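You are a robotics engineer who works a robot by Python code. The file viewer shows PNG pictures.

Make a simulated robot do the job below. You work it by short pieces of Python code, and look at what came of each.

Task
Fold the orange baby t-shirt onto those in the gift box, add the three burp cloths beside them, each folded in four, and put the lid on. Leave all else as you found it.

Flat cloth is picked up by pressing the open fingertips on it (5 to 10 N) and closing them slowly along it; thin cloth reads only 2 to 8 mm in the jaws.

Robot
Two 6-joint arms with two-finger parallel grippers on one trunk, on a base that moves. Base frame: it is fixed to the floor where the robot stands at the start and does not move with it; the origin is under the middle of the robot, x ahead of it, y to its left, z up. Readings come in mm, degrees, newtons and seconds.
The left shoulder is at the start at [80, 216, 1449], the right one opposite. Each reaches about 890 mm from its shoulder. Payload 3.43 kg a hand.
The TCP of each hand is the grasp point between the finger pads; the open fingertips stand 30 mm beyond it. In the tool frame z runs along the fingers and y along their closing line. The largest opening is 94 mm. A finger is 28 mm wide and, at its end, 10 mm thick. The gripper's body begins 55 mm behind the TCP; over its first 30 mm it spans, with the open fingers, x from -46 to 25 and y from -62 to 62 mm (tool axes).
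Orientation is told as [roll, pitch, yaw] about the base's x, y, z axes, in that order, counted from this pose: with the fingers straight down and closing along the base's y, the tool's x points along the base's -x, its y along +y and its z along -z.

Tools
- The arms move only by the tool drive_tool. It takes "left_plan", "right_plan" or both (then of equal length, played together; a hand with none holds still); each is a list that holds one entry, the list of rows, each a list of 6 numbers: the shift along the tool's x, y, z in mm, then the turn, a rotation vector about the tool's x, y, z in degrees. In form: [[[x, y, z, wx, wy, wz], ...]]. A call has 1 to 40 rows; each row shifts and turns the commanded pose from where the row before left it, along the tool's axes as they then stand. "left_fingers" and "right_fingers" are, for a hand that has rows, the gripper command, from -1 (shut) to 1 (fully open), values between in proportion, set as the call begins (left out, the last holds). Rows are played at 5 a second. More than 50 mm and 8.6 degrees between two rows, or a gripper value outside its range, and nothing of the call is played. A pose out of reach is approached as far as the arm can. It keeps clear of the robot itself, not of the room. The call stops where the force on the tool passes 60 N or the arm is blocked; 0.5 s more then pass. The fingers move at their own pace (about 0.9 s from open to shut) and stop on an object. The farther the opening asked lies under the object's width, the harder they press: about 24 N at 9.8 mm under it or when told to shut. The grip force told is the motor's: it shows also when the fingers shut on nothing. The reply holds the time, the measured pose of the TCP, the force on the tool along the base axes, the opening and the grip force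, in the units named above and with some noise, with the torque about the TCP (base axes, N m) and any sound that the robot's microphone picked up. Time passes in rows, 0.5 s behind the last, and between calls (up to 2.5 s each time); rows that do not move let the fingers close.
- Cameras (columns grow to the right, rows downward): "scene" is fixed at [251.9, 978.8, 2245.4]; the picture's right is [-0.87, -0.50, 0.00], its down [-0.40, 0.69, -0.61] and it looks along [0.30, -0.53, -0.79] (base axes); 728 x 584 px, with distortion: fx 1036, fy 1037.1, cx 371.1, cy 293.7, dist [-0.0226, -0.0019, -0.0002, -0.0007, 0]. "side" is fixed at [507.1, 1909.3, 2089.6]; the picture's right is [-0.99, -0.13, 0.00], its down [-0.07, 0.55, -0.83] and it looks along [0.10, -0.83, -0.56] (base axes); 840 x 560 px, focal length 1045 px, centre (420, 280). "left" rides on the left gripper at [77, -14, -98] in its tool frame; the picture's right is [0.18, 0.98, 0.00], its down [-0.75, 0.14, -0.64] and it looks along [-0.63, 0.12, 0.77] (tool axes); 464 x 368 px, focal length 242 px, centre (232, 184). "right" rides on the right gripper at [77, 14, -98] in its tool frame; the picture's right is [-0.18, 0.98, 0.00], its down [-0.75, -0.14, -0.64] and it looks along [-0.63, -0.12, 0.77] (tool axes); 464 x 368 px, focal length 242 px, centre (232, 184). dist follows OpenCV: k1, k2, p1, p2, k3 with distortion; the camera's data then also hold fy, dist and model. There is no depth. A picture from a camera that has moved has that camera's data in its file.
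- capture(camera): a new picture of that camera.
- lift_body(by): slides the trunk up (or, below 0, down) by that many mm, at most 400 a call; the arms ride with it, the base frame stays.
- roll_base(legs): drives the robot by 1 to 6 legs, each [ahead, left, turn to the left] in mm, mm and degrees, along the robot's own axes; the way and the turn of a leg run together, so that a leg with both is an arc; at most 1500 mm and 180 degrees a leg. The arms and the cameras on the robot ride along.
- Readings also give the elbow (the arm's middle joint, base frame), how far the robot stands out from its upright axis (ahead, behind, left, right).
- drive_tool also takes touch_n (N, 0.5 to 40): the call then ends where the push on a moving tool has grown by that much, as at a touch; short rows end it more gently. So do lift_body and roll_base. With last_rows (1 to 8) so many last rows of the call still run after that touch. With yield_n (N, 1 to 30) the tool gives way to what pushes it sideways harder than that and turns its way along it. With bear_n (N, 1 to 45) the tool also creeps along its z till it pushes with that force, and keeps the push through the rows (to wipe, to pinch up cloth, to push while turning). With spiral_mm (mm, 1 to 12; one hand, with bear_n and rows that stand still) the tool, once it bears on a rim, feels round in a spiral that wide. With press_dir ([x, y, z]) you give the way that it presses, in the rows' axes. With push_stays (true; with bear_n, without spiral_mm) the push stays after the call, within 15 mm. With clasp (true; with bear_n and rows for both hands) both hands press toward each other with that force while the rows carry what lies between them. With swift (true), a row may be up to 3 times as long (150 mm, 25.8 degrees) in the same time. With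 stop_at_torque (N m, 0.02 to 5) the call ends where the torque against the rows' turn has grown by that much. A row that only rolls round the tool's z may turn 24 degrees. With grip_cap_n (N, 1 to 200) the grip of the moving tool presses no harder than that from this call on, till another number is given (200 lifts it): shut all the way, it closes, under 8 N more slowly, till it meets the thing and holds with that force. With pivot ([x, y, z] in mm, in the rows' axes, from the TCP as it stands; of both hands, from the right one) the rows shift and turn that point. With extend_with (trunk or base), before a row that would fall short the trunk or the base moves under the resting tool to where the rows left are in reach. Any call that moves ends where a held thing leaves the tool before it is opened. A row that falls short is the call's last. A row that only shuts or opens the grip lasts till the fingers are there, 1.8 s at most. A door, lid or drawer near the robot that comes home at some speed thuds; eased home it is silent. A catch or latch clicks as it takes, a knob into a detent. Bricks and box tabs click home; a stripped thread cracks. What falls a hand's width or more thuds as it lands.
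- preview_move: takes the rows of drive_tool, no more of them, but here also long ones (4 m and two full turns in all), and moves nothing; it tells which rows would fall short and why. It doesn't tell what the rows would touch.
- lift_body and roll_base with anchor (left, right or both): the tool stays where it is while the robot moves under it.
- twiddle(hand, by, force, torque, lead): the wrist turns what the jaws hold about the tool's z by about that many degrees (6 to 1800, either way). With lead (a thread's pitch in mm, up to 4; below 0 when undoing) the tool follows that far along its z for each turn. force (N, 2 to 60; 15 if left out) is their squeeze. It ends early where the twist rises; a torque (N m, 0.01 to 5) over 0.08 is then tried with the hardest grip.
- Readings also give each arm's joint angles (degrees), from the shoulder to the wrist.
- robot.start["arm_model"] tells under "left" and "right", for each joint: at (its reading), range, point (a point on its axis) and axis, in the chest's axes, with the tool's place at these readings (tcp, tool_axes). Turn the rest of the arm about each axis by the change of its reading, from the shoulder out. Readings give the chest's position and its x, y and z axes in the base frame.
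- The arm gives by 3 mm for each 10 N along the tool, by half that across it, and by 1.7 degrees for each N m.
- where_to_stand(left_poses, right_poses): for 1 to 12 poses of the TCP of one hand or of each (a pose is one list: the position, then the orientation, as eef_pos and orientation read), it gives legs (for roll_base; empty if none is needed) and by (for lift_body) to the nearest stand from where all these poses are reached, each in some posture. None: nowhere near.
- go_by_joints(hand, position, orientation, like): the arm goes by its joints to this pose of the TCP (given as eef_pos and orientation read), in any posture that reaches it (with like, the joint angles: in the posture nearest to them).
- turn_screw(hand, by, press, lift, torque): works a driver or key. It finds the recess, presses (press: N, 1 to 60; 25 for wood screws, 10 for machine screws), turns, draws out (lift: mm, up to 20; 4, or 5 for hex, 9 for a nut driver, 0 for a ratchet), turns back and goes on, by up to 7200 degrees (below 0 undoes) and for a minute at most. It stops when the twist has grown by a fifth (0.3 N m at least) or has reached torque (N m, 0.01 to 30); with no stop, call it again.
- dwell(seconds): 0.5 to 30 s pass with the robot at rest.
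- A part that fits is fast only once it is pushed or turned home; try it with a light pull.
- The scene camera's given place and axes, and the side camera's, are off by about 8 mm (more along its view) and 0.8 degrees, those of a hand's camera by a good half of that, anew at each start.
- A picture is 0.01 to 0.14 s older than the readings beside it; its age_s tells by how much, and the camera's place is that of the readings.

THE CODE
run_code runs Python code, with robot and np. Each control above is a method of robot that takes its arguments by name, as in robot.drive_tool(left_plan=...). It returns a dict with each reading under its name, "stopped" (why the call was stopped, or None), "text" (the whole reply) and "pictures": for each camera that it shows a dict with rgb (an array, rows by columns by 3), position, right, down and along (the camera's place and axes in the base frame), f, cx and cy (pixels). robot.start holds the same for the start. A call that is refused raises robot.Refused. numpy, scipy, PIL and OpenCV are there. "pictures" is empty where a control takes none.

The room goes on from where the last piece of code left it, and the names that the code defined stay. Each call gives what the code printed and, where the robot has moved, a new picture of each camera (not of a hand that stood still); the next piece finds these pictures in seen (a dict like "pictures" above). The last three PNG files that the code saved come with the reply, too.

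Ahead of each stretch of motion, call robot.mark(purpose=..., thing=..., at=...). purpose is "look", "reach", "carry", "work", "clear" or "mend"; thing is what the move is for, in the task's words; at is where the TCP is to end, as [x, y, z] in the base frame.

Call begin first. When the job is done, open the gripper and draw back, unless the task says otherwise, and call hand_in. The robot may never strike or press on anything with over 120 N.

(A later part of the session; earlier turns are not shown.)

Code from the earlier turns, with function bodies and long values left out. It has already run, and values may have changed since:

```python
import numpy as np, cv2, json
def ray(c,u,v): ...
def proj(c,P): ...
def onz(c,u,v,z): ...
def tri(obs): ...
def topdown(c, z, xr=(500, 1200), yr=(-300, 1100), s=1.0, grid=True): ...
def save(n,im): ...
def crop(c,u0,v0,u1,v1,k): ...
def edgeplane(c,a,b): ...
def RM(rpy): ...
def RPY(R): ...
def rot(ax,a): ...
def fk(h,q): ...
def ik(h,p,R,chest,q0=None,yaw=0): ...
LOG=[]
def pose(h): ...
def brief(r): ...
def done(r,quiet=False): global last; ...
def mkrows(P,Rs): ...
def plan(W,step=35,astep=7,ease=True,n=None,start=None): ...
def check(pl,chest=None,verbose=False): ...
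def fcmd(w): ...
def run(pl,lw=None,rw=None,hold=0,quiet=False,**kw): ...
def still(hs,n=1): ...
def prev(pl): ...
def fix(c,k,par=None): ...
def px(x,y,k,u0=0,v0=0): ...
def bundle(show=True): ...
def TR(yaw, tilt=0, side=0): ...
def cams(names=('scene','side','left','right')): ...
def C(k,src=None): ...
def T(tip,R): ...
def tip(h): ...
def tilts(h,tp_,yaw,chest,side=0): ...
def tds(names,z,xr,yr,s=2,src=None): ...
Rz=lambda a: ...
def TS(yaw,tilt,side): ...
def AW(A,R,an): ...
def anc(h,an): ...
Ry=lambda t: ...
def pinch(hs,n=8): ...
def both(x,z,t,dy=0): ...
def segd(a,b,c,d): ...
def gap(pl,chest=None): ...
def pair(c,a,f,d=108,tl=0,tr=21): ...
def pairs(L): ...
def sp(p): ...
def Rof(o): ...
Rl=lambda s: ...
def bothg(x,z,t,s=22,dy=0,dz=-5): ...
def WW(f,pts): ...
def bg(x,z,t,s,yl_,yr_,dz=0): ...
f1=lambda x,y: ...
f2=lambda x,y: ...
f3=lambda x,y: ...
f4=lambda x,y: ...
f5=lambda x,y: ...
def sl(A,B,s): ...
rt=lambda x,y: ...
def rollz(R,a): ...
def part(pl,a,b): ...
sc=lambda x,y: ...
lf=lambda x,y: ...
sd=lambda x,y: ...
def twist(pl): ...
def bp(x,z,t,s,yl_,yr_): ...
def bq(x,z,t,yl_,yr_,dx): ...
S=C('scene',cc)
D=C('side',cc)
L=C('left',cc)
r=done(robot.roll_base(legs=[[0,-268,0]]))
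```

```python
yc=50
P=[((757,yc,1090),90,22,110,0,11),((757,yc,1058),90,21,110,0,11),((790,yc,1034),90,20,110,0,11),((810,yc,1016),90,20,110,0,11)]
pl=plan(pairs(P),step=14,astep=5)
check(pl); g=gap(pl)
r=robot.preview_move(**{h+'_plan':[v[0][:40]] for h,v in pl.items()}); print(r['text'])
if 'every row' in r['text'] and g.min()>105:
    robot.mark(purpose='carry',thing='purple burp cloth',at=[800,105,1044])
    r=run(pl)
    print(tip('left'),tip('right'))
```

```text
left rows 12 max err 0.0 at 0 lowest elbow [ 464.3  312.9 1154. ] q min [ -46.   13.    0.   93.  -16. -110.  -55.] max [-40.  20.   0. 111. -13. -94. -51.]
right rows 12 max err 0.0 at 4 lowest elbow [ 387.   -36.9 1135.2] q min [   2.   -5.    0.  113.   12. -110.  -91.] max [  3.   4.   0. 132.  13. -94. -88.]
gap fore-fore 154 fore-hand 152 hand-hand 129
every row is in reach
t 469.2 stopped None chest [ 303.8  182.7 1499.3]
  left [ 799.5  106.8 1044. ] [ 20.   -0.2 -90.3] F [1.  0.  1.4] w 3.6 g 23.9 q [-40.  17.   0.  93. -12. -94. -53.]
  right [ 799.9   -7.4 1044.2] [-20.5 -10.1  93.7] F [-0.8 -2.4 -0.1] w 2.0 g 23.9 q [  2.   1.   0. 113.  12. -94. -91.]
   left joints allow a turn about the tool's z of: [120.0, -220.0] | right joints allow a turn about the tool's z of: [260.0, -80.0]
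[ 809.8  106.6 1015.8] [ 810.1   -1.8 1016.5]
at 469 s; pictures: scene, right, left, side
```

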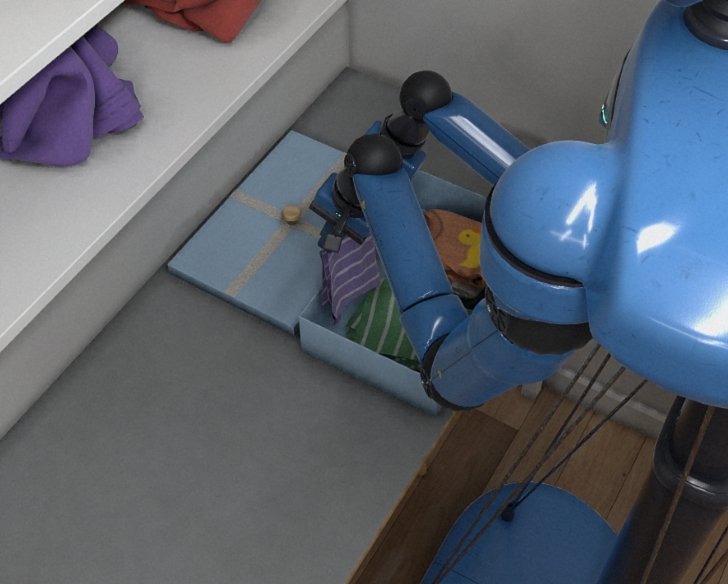

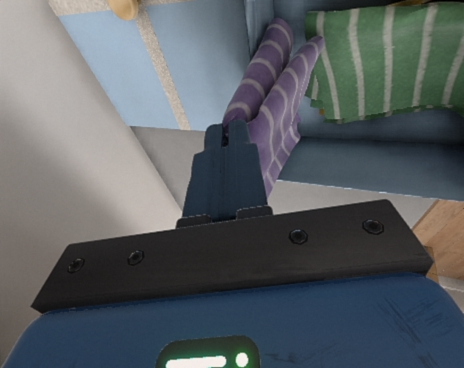

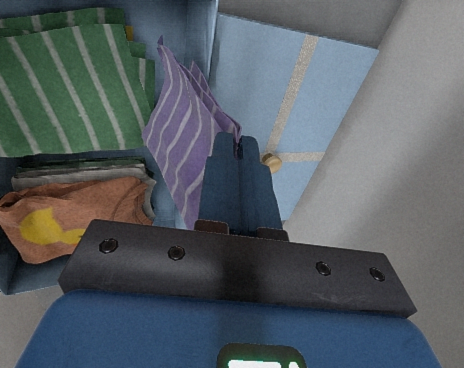

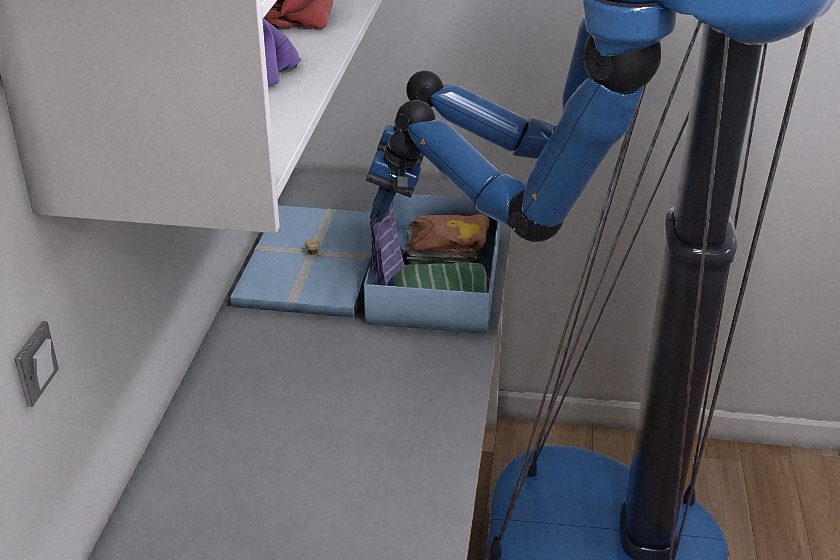

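```python
P=[((817,yc,1008),90,20,110,0,11),((801,yc,1000),90,19,110,0,11),((762,yc,994),90,17,110,0,11),((710,yc,976),90,14,110,0,11),((664,yc,943),90,11,110,0,11),((632,yc,904),90,8,110,0,11),((617,yc,877),90,6,110,0,11),((614,yc,862),90,6,110,0,11)]
pl=plan(pairs(P),step=16,astep=5)
check(pl); g=gap(pl)
r=robot.preview_move(**{h+'_plan':[v[0][:40]] for h,v in pl.items()}); print(r['text'])
if 'every row' in r['text'] and g.min()>105:
    robot.mark(purpose='carry',thing='purple burp cloth',at=[611,105,892])
    r=run(pl)
    print(tip('left'),tip('right'))
    cc=cams(('scene','side'))
    save('a',np.hstack([crop(cc['scene'],290,190,510,420,3),crop(cc['side'],350,180,520,353,4)[:690]]))
```

```text
left rows 19 max err 0.0 at 5 lowest elbow [ 407.   364.5 1137.6] q min [-55.   1.   0.  88. -13. -98. -53.] max [-40.  18.   0. 100.  -5. -86. -35.]
right rows 19 max err 0.0 at 3 lowest elbow [ 386.7  -32.8 1135.2] q min [  2. -23.   0. 109.  12. -95. -97.] max [  5.   1.   0. 121.  12. -81. -91.]
gap fore-fore 153 fore-hand 151 hand-hand 127
every row is in reach
t 474.2 stopped None chest [ 303.3  182.9 1499.3]
  left [611.1 104.1 892. ] [  6.2  -0.1 -89.8] F [0.2 1.8 0.3] w 3.6 g 24.0 q [-55.   1.   0.  88.  -5. -86. -35.]
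  right [610.6 -10.9 891.7] [ -6.1 -11.   91.1] F [-1.  -1.6 -0.1] w 2.0 g 23.9 q [  5. -23.   0. 109.  12. -81. -97.]
   left joints allow a turn about the tool's z of: [130.0, -200.0] | right joints allow a turn about the tool's z of: [270.0, -70.0]
[614.3 104.1 862.2] [613.7  -5.1 862.4]
at 474 s; pictures: scene, right, left, side, a.png
```

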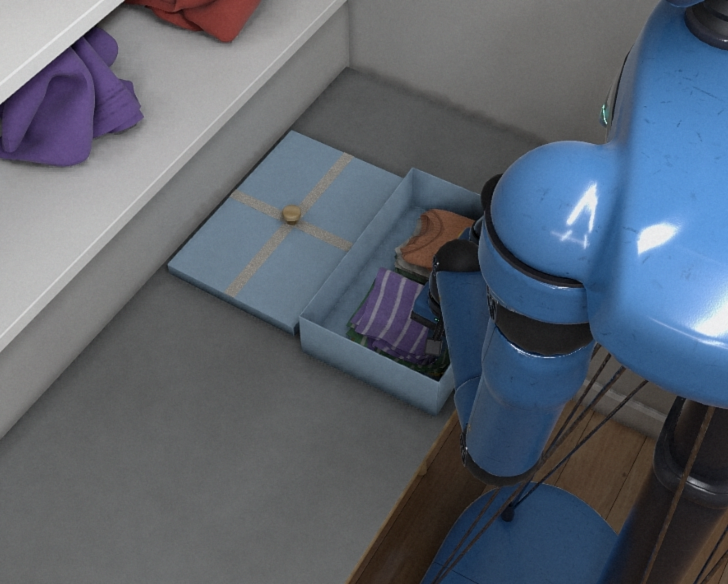

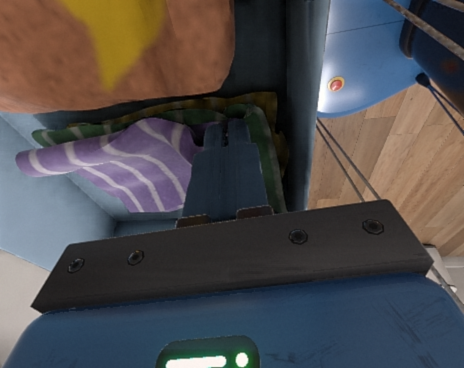

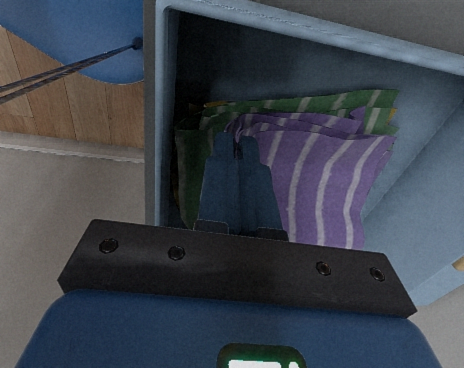

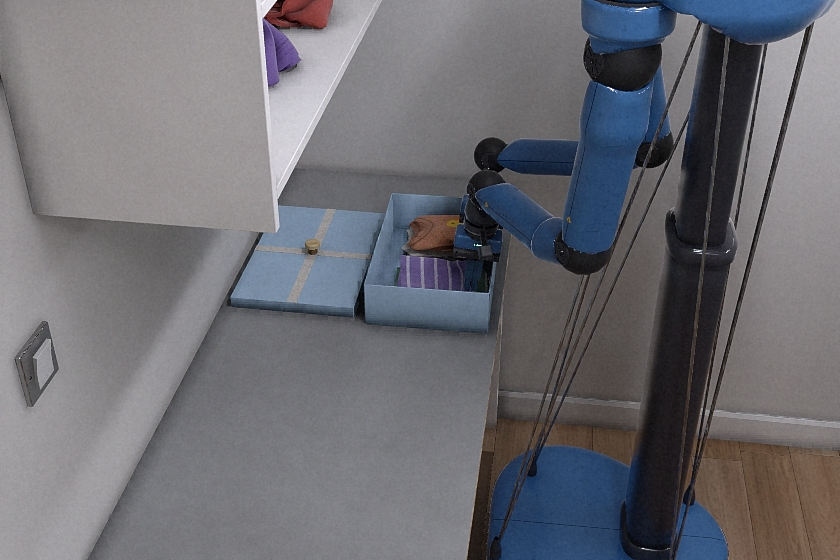

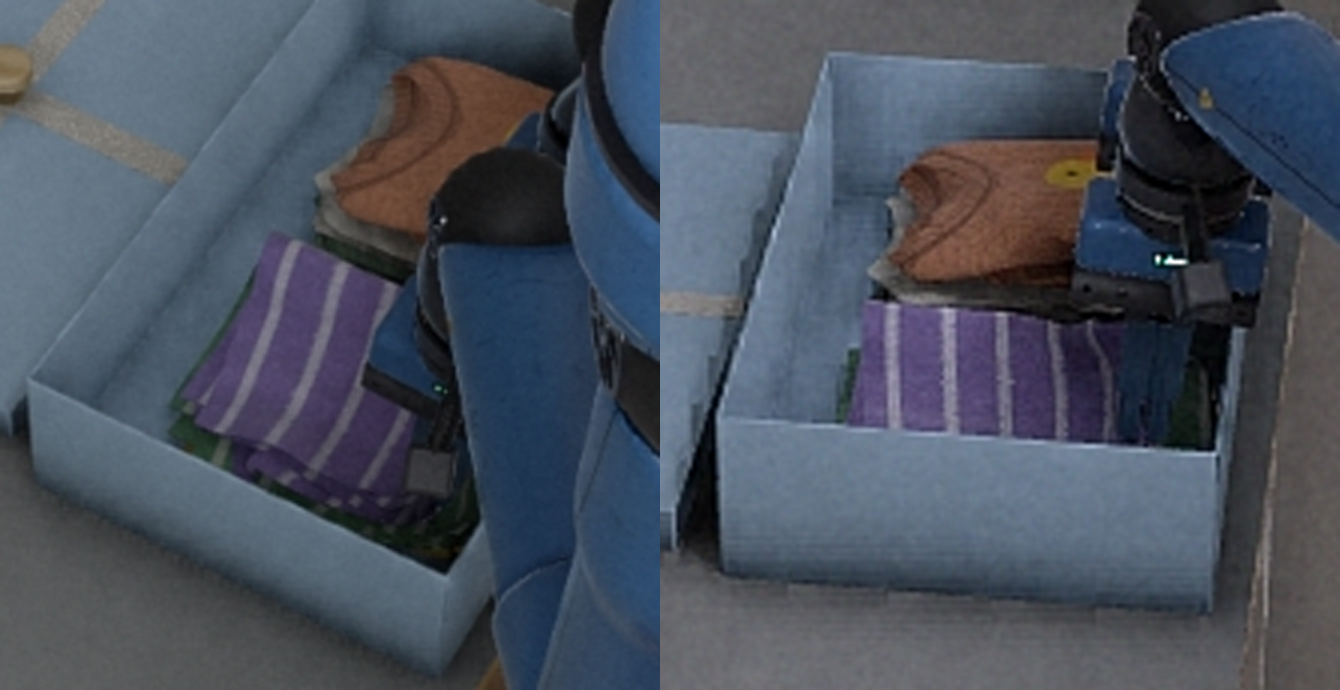

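```python
cc=cams()
def bright(im,g=0.6): return (255*(im/255.)**g).astype(np.uint8)
save('a',bright(crop(cc['left'],160,70,420,260,5)))
save('b',bright(crop(cc['right'],0,70,300,240,5)))
im=tds(['scene','left','right'],855,(560,840),(-60,190),2,cc); save('c',bright(im,.7))
```

```text
at 474 s; pictures: a.png, b.png, c.png
```

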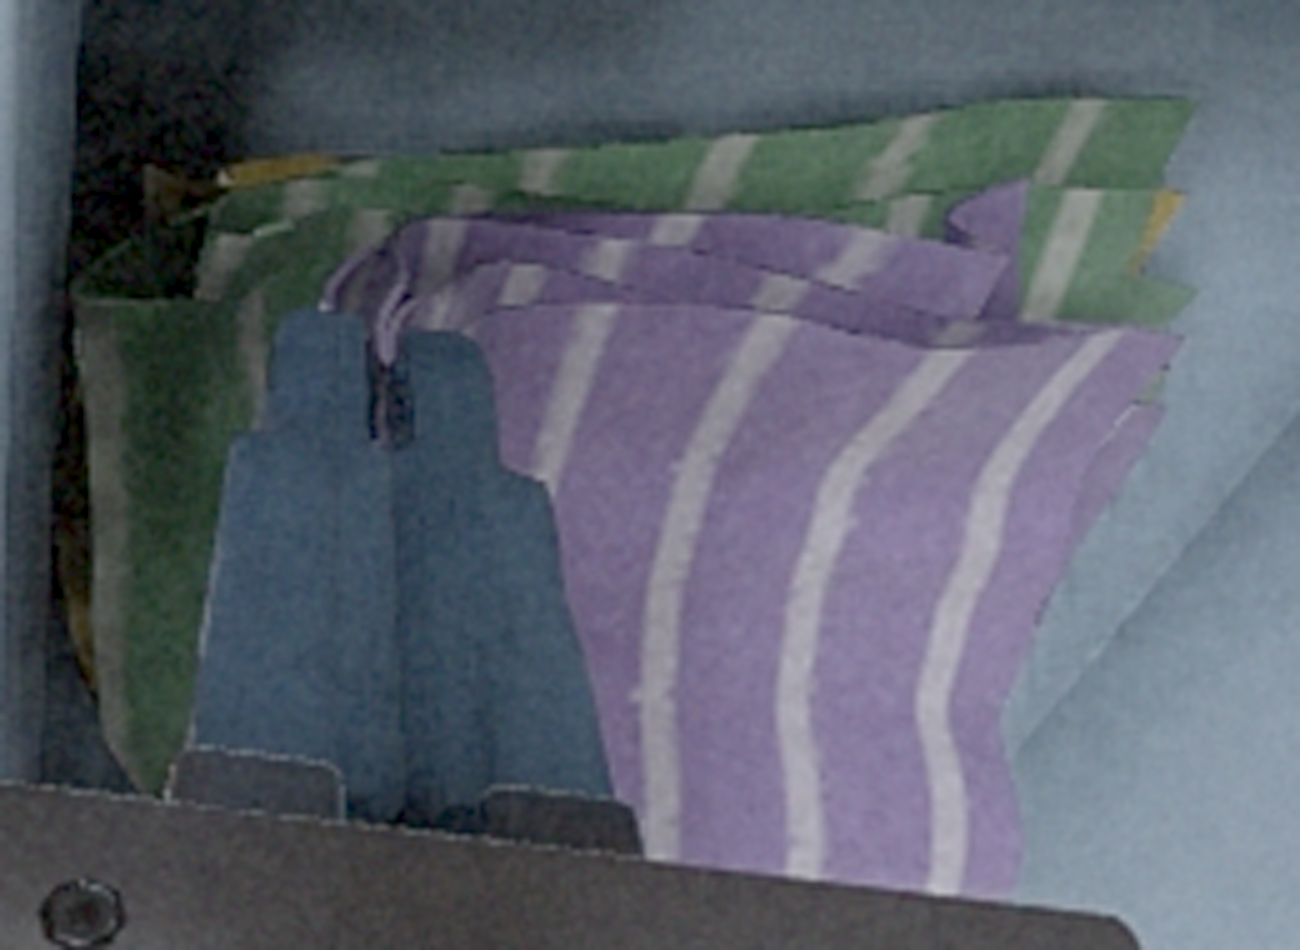

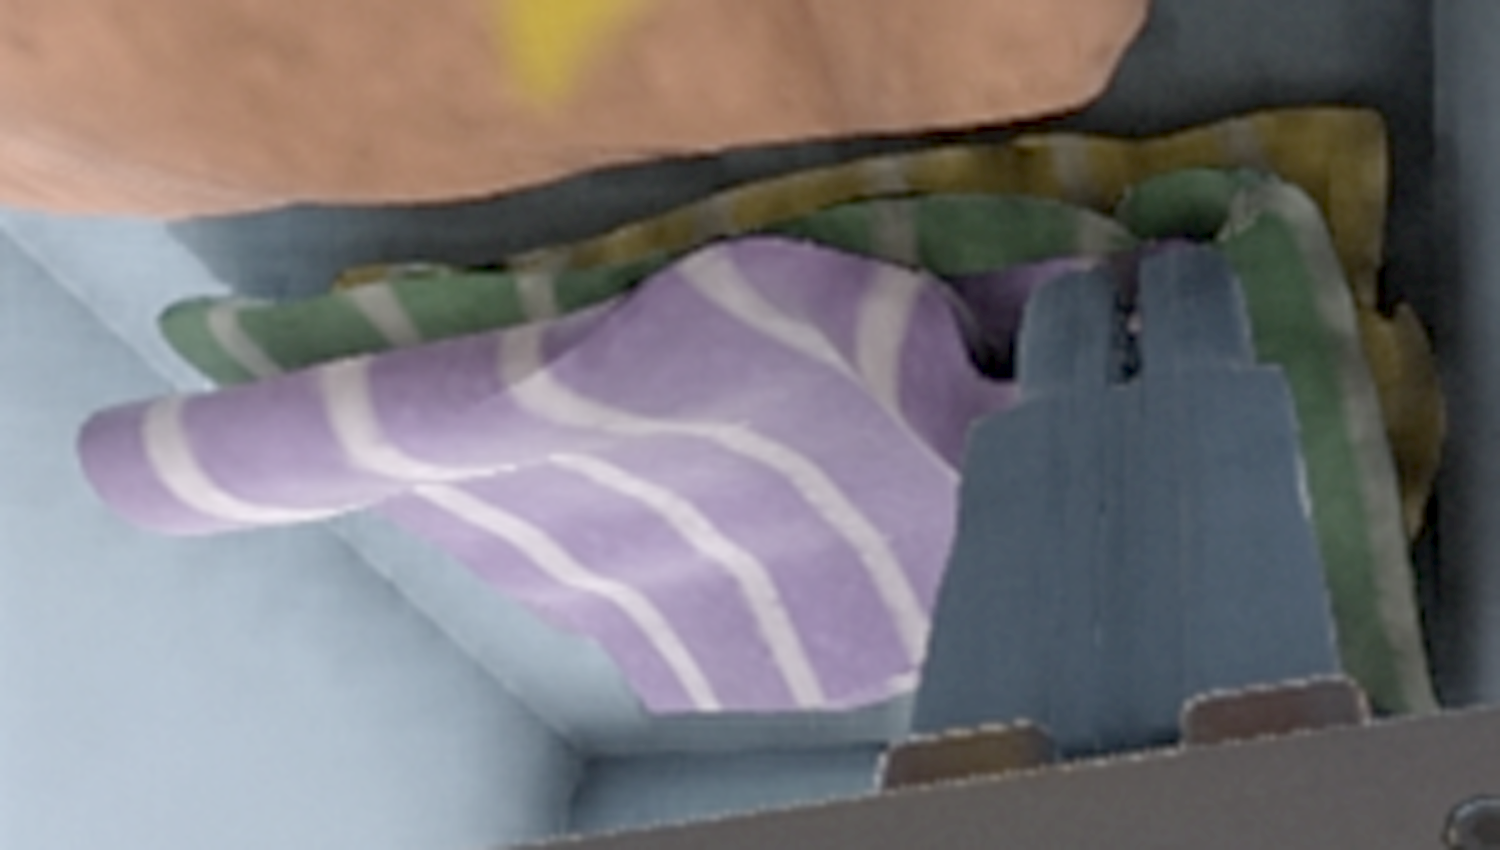

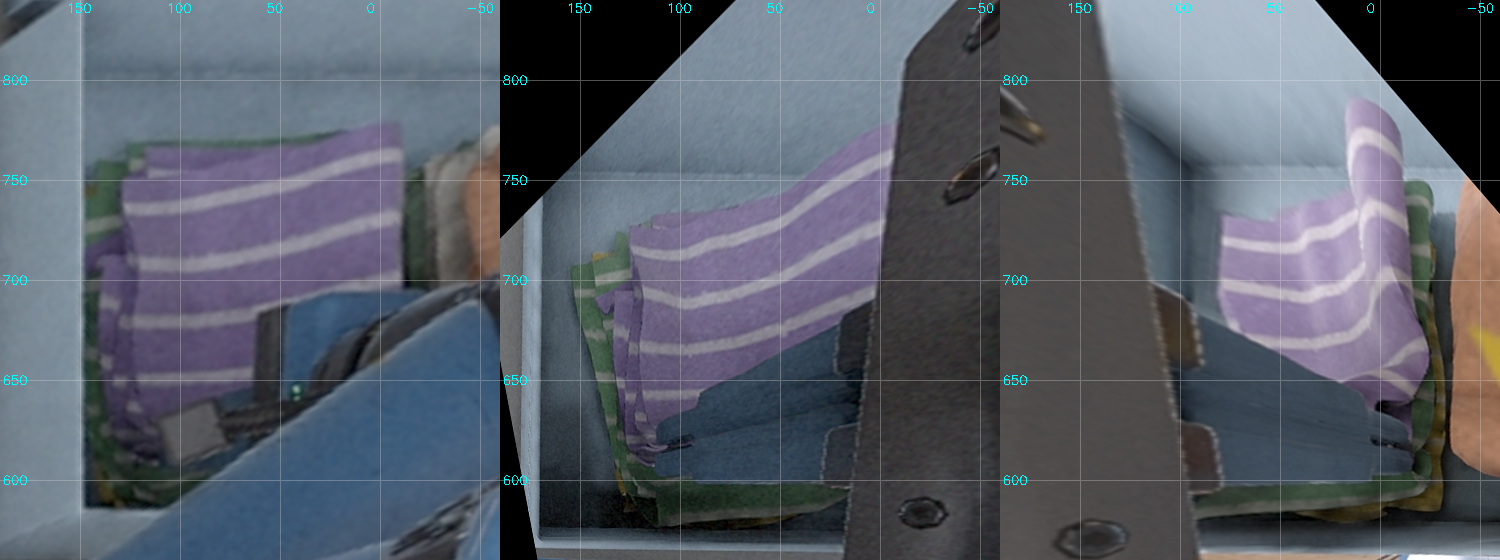

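```python
def pz(x,z,f,dl=0,dxl=0,yc=52):
    a,b=pair((x,yc,z),90,f,110,0,11); return (a[0]+[dxl,0,dl],a[1]),b
pts=[(630,910,8),(672,975,13),(735,1025,18),(790,1040,20,-6),(824,1030,20,-14)]
pl=plan(WW(pz,pts),step=20,astep=5)
check(pl); g=gap(pl)
r=robot.preview_move(**{h+'_plan':[v[0][:40]] for h,v in pl.items()}); print(r['text'])
if 'every row' in r['text'] and g.min()>105:
    robot.mark(purpose='mend',thing='purple burp cloth',at=[814,107,1044])
    r=run(pl,hold=2)
    print(tip('left'),tip('right'))
    cc=cams()
    save('a',np.hstack([crop(cc['scene'],290,190,510,420,3),crop(cc['side'],350,180,520,353,4)[:690]]))
    save('b',bright(np.hstack([crop(cc['left'],40,0,280,240,3),crop(cc['right'],180,0,420,240,3)]),.75))
```

```text
left rows 17 max err 0.0 at 14 lowest elbow [ 406.3  365.4 1137.5] q min [ -55.    1.    0.   88.  -14. -102.  -53.] max [-39.  19.   0. 106.  -5. -85. -35.]
right rows 17 max err 0.0 at 12 lowest elbow [ 392.8  -32.9 1135.3] q min [  3. -23.   0. 109.  12. -99. -97.] max [  5.   4.   0. 126.  12. -81. -91.]
gap fore-fore 153 fore-hand 150 hand-hand 128
every row is in reach
t 478.3 stopped None chest [ 303.4  182.9 1499.3]
  left [ 814.4  107.2 1044. ] [ 19.6   0.3 -90. ] F [1.  0.2 1.1] w 3.6 g 24.0 q [-39.  19.   0.  90. -12. -94. -54.]
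  right [ 814.3   -8.  1056.7] [-20.4 -10.3  94. ] F [-0.2 -0.9 -1.1] w 2.0 g 23.8 q [  3.   4.   0. 112.  12. -96. -91.]
   left joints allow a turn about the tool's z of: [110.0, -220.0] | right joints allow a turn about the tool's z of: [150.0, -80.0]
[ 824.5  107.3 1015.7] [ 824.4   -2.3 1029. ]
at 478 s; pictures: scene, right, left, side, a.png, b.png
```

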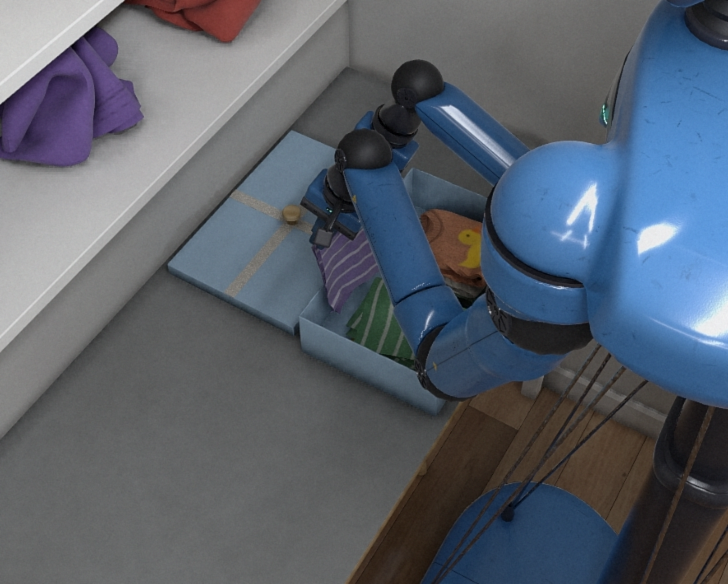

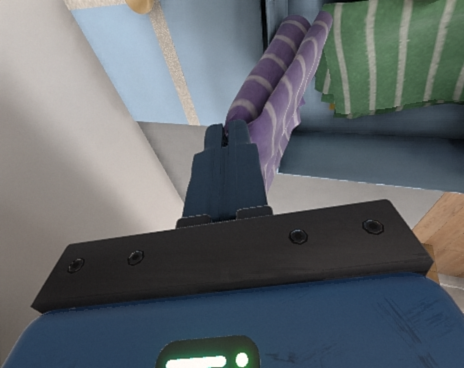

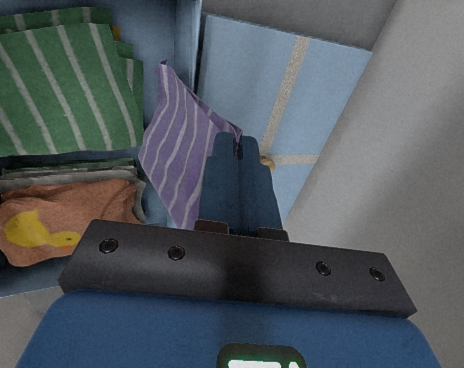

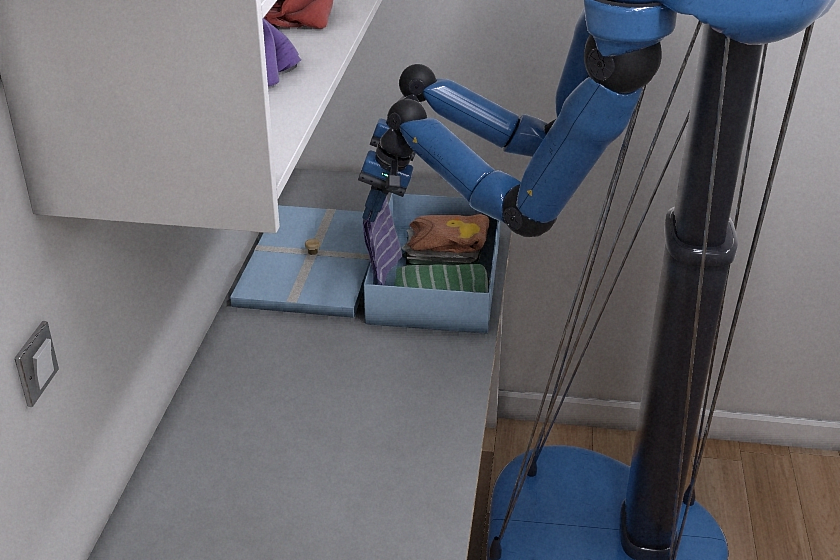

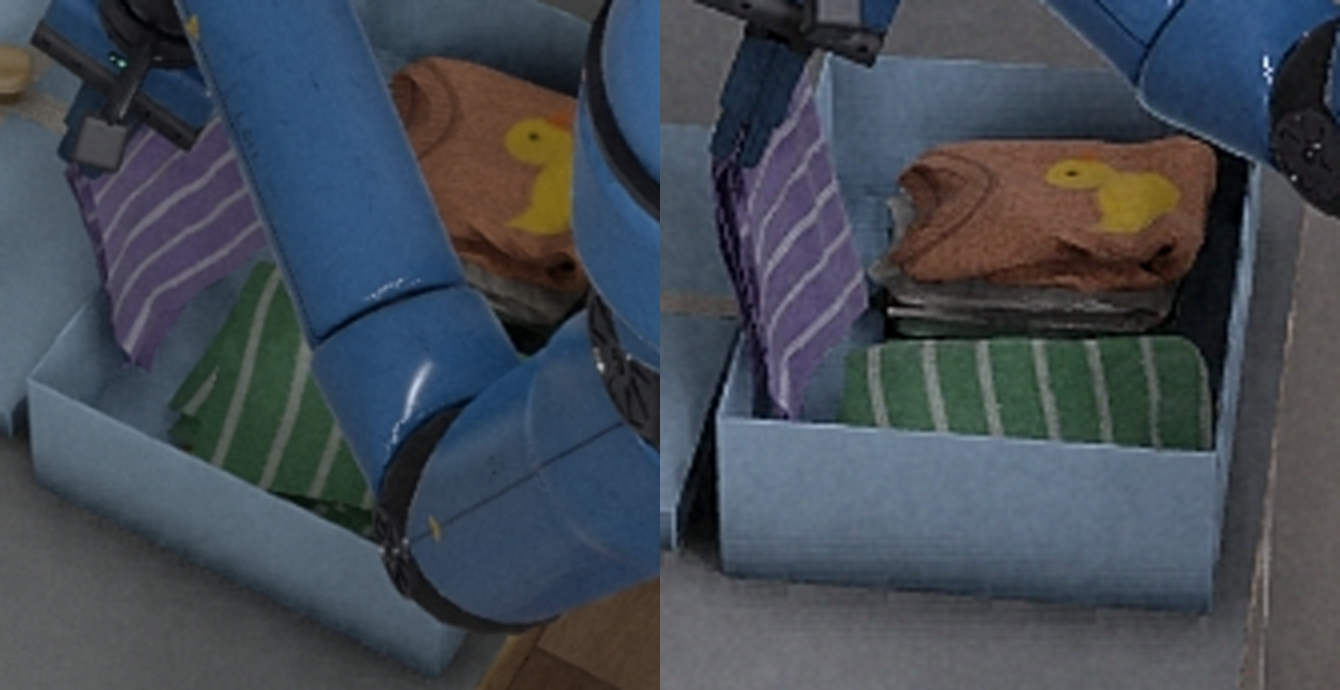

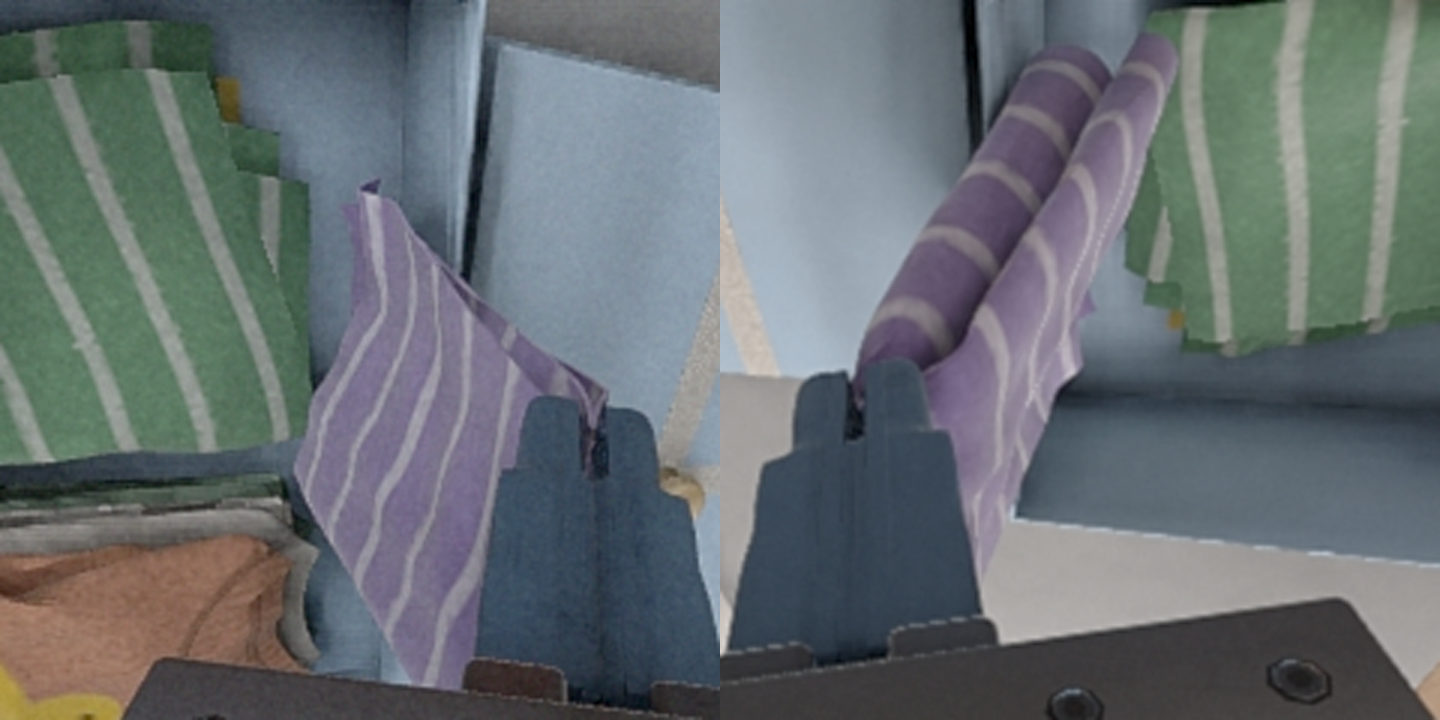

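```python
S=C('scene',cc);D=C('side',cc);L=C('left',cc);Rr=C('right',cc)
print('low corner',tri([(S,*px(148,368,3,290,190)),(L,*px(345,206,3,40,0)),(Rr,*px(1092-720,300,3,180,0))]))
print('low corner b',tri([(S,*px(122,368,3,290,190)),(L,*px(378,181,3,40,0))]))
print('crease corner near',tri([(D,*px(868-660,308,4,350,180)),(L,*px(294,470,3,40,0)),(Rr,*px(1160-720,36,3,180,0))]))
print('green top left corner',tri([(S,*px(183,413,3,290,190)),(L,*px(235,172,3,40,0))]))
print('green 2',tri([(S,*px(168,405,3,290,190)),(L,*px(308,183,3,40,0)),(Rr,*px(1127-720,263,3,180,0))]))
print('green 3',tri([(S,*px(168,436,3,290,190)),(L,*px(278,133,3,40,0)),(Rr,*px(1145-720,300,3,180,0))]))
print('green 4',tri([(L,*px(205,72,3,40,0)),(Rr,*px(1183-720,345,3,180,0))]))
print('green stripe',tri([(S,*px(215,462,3,290,190)),(L,*px(155,70,3,40,0)),(Rr,*px(1224-720,340,3,180,0))]))
print('green stripe2',tri([(S,*px(265,487,3,290,190)),(L,*px(62,77,3,40,0)),(Rr,*px(1297-720,330,3,180,0))]))
print('green right corner',tri([(S,*px(254,262,3,290,190)),(L,*px(305,437,3,40,0)),(Rr,*px(1150-720,12,3,180,0))]))
```

```text
low corner (array([798.8,  98.3, 835.2]), [0.6, 3.6, 3.6])
low corner b (array([805.7, 112.8, 848.6]), [0.5, 0.5])
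crease corner near (array([776.5,  -7.7, 851.9]), [1.4, 5.9, 7.2])
green top left corner (array([762.1, 111.9, 838.1]), [5.2, 5.2])
green 2 (array([787. ,  97.4, 807.1]), [0.7, 2.9, 3.4])
green 3 (array([776.8, 115.4, 808. ]), [1.3, 2.7, 3.9])
green 4 (array([756.5, 133.1, 819.1]), [4.5, 4.5])
green stripe (array([739.9, 128.9, 821.2]), [2.8, 4.0, 4.0])
green stripe2 (array([710.6, 124.7, 816. ]), [2.4, 1.5, 3.7])
green right corner (array([784.4,  -5.5, 827.3]), [3.6, 7.5, 4.6])
at 478 s; pictures: none, as the robot has not moved
```

```python
def pz2(x,z,f,dl,yc):
    a,b=pair((x,yc,z),90,f,np.sqrt(110.5**2-dl**2),0,11); return (a[0]+[0,0,dl],a[1]),b
pts=[(823,1017,20,-20,70),(820,1003,20,-22,74),(803,996,19,-22,74),(762,990,17,-22,73),(710,974,14,-21,70),(664,944,11,-19,65),(632,906,8,-17,59),(617,879,6,-15,55),(612,863,6,-13,52)]
pl=plan(WW(pz2,pts),step=15,astep=5)
check(pl); g=gap(pl)
r=robot.preview_move(**{h+'_plan':[v[0][:40]] for h,v in pl.items()}); print(r['text'])
if 'every row' in r['text'] and g.min()>105:
    robot.mark(purpose='mend',thing='purple burp cloth',at=[609,107,880])
    r=run(pl)
    print(tip('left'),tip('right'))
    cc=cams()
    save('a',bright(crop(cc['left'],160,70,420,260,5)))
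    save('b',bright(crop(cc['right'],0,70,300,240,5)))
    save('c',np.hstack([crop(cc['scene'],290,190,510,420,3),crop(cc['side'],350,180,520,353,4)[:690]]))
```

```text
left rows 22 max err 0.0 at 20 lowest elbow [ 406.   367.8 1137.3] q min [-55.   0.   0.  86. -12. -94. -54.] max [-37.  19.   0.  99.  -5. -84. -35.]
right rows 22 max err 0.0 at 8 lowest elbow [ 378.2  -32.6 1135.2] q min [ -1. -23.   0. 109.  11. -96. -96.] max [  5.   4.   0. 121.  12. -81. -88.]
gap fore-fore 153 fore-hand 147 hand-hand 127
every row is in reach
t 483.1 stopped None chest [ 303.4  182.9 1499.3]
  left [608.9 106.5 879. ] [  6.4  -0.3 -90. ] F [0.7 0.  1.3] w 3.6 g 23.9 q [-55.   0.   0.  86.  -5. -83. -34.]
  right [608.1  -8.6 893.4] [ -6.  -11.1  91. ] F [ 0.2 -1.6  0.9] w 2.0 g 23.5 q [  5. -24.   0. 110.  12. -81. -96.]
   left joints allow a turn about the tool's z of: [130.0, -200.0] | right joints allow a turn about the tool's z of: [150.0, -70.0]
[612.2 106.3 849.2] [611.1  -2.8 864.1]
at 483 s; pictures: scene, right, left, side, a.png, b.png, c.png
```

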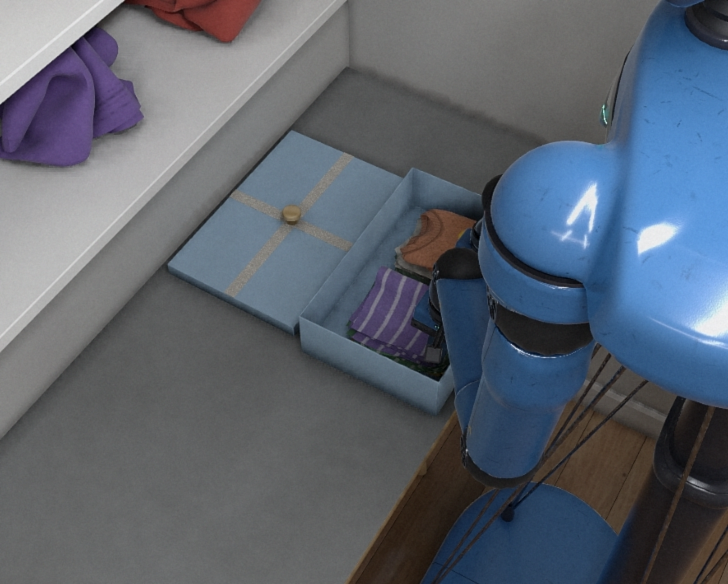

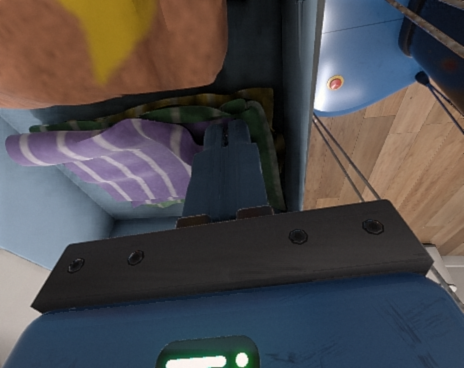

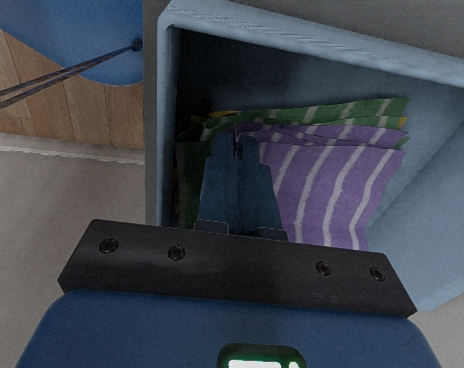

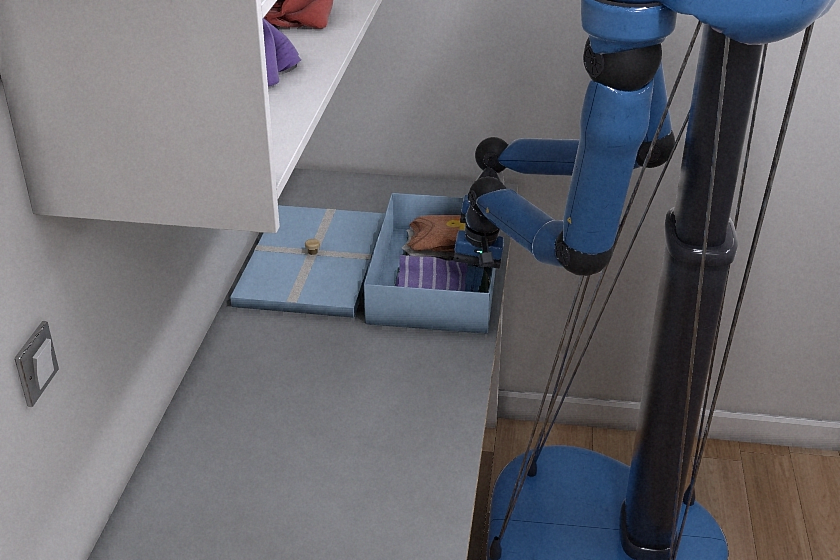

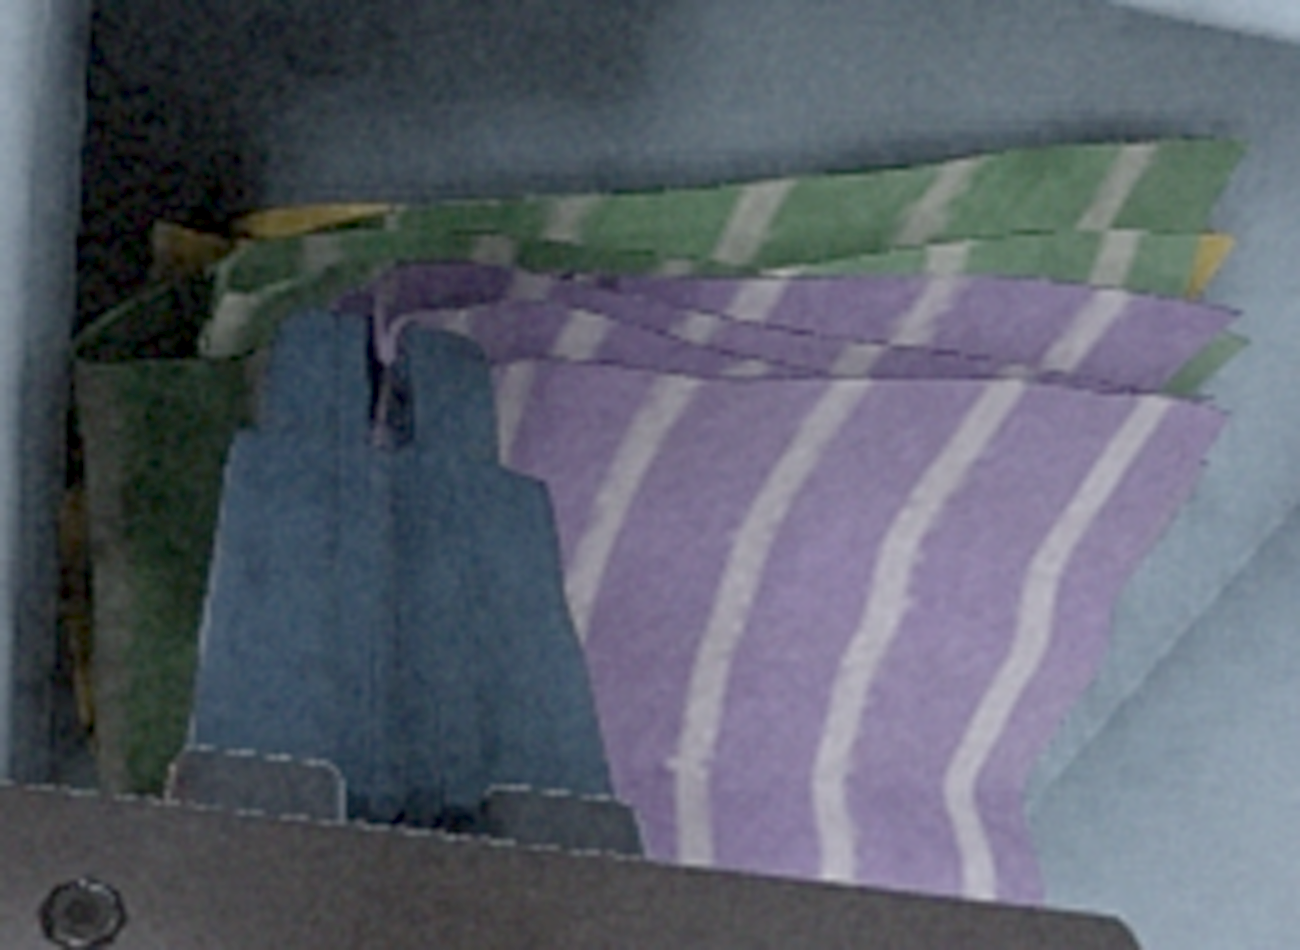

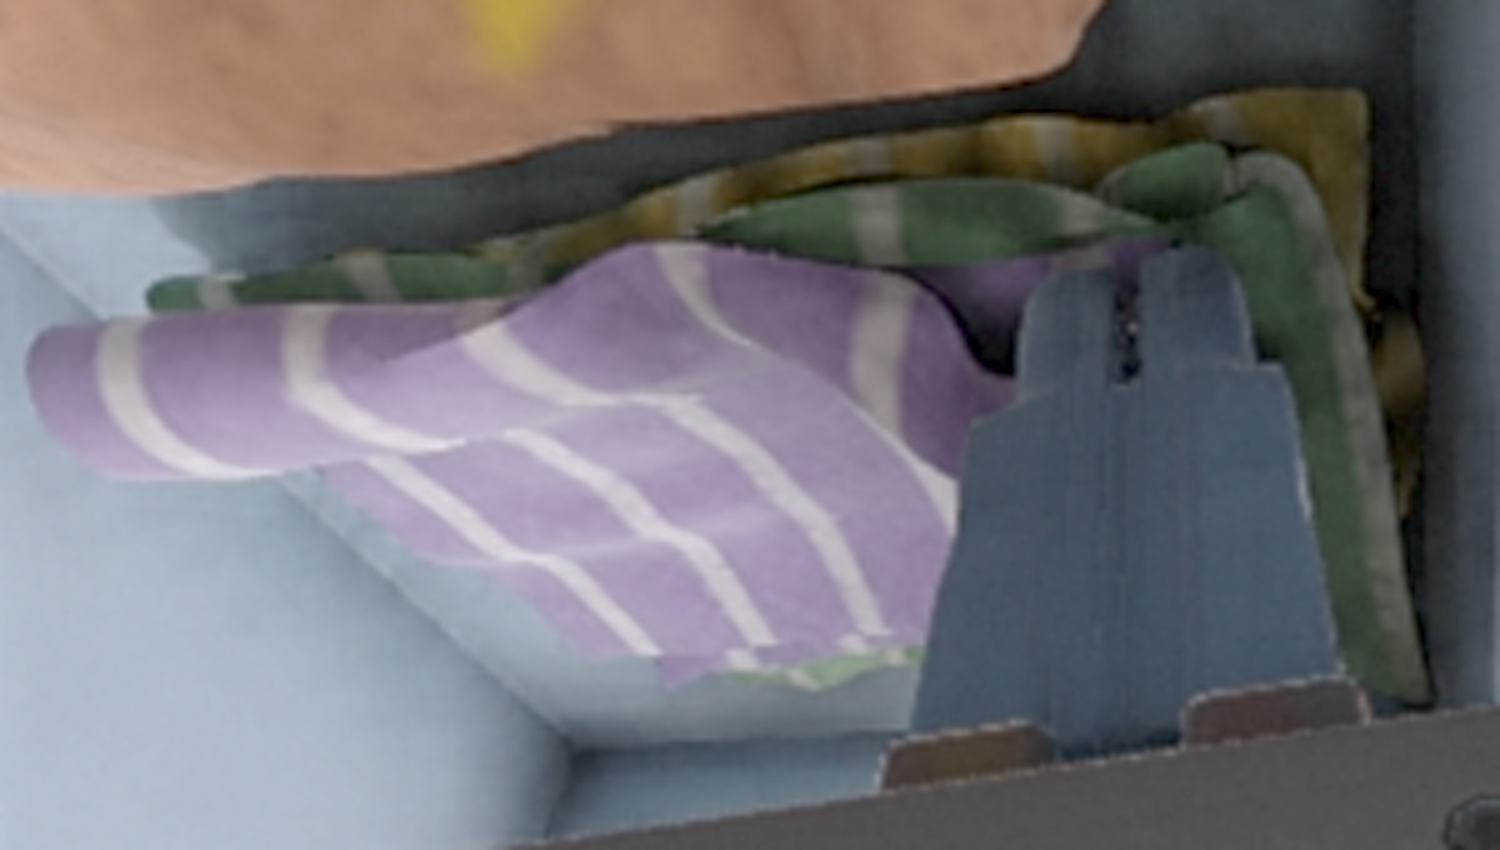

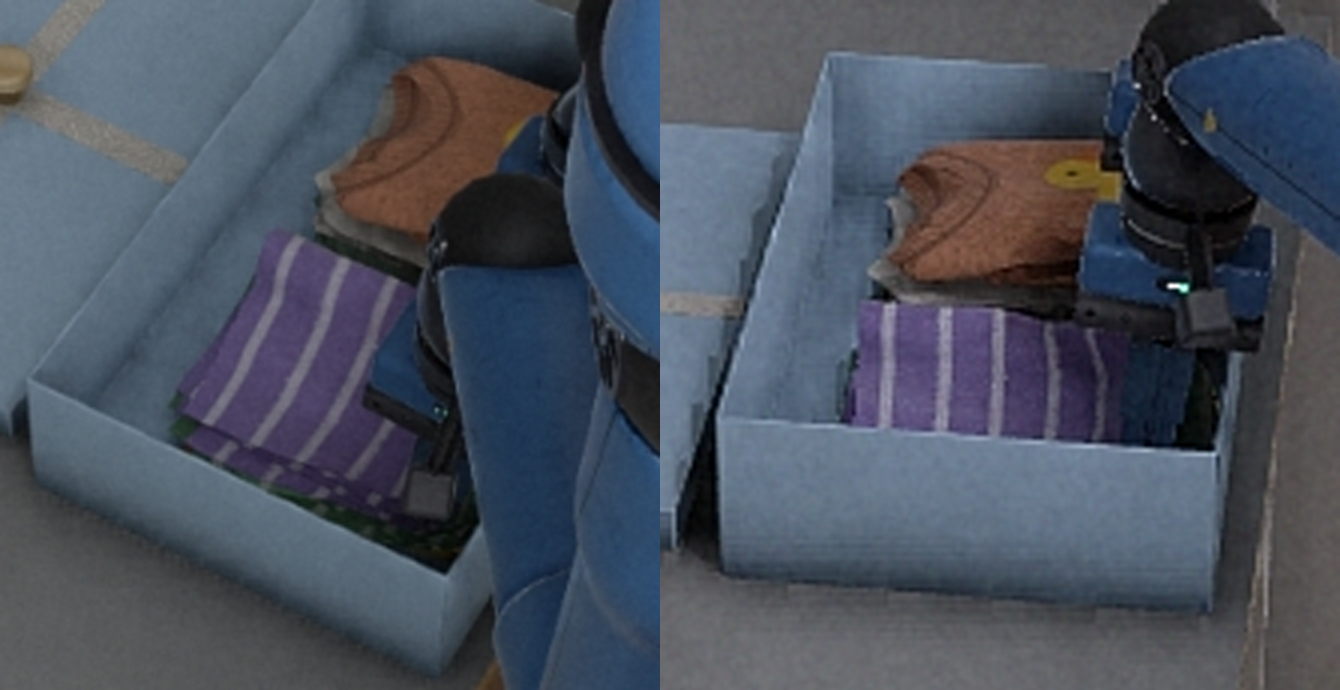

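```python
robot.mark(purpose='clear',thing='purple burp cloth',at=[604,107,881])
pL,RL=pose('left'); pR,RR=pose('right')
pl=plan({'left':[(pL+[-4,0,1],RL)],'right':[(pR+[-4,0,1],RR)]},n=3,ease=False)
run(pl,lw=24,rw=24,quiet=True)
W={'left':[T((609,108,890),TR(-90,6)),T((622,135,950),TR(-90,8)),T((655,260,1010),TR(-90,14))],
   'right':[T((608,-6,903),TR(90,6,9)),T((625,-14,955),TR(90,7,4)),T((700,-30,1000),TR(90,8,0))]}
pl=plan(W,step=22,astep=5)
check(pl); g=gap(pl)
r=robot.preview_move(**{h+'_plan':[v[0][:40]] for h,v in pl.items()}); print(r['text'])
if 'every row' in r['text'] and g.min()>105:
    robot.mark(purpose='clear',thing='purple burp cloth',at=[696,-30,1030])
    r=run(pl)
    print(tip('left'),tip('right'))
    cc=cams()
    save('c',np.hstack([crop(cc['scene'],290,190,510,420,3),crop(cc['side'],350,180,520,353,4)[:690]]))
    save('b',bright(np.hstack([crop(cc['left'],0,0,464,260,2),crop(cc['right'],0,0,464,260,2)]),.8))
```

```text
left rows 13 max err 0.0 at 12 lowest elbow [ 383.4  397.7 1135.2] q min [ -56.  -13.    0.   87.   -8. -105.  -60.] max [-33.   0.   0. 128.  -5. -83. -34.]
right rows 13 max err 0.0 at 7 lowest elbow [ 362.7  -32.7 1135.8] q min [  -1.  -25.    0.  110.   -0. -106.  -96.] max [  5.  -9.   0. 127.  12. -81. -88.]
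gap fore-fore 150 fore-hand 147 hand-hand 127
every row is in reach
t 487.4 stopped None chest [ 303.5  182.9 1499.3]
  left [ 647.7  260.1 1039.5] [ 13.7   0.1 -90.2] F [-0.5  0.5  0.3] w 23.6 g 0.1 q [ -33.  -13.    0.  128.   -8. -103.  -60.]
  right [ 695.9  -30.7 1030. ] [-7.8 -0.2 90.2] F [-1.9 -0.4  0.4] w 24.0 g 0.1 q [   0.   -9.    0.  124.    0. -107.  -90.]
   left joints allow a turn about the tool's z of: [110.0, -230.0] | right joints allow a turn about the tool's z of: [260.0, -80.0]
[ 654.8  260.1 1010.4] [ 700.   -30.6 1000.3]
at 487 s; pictures: scene, right, left, side, c.png, b.png
```

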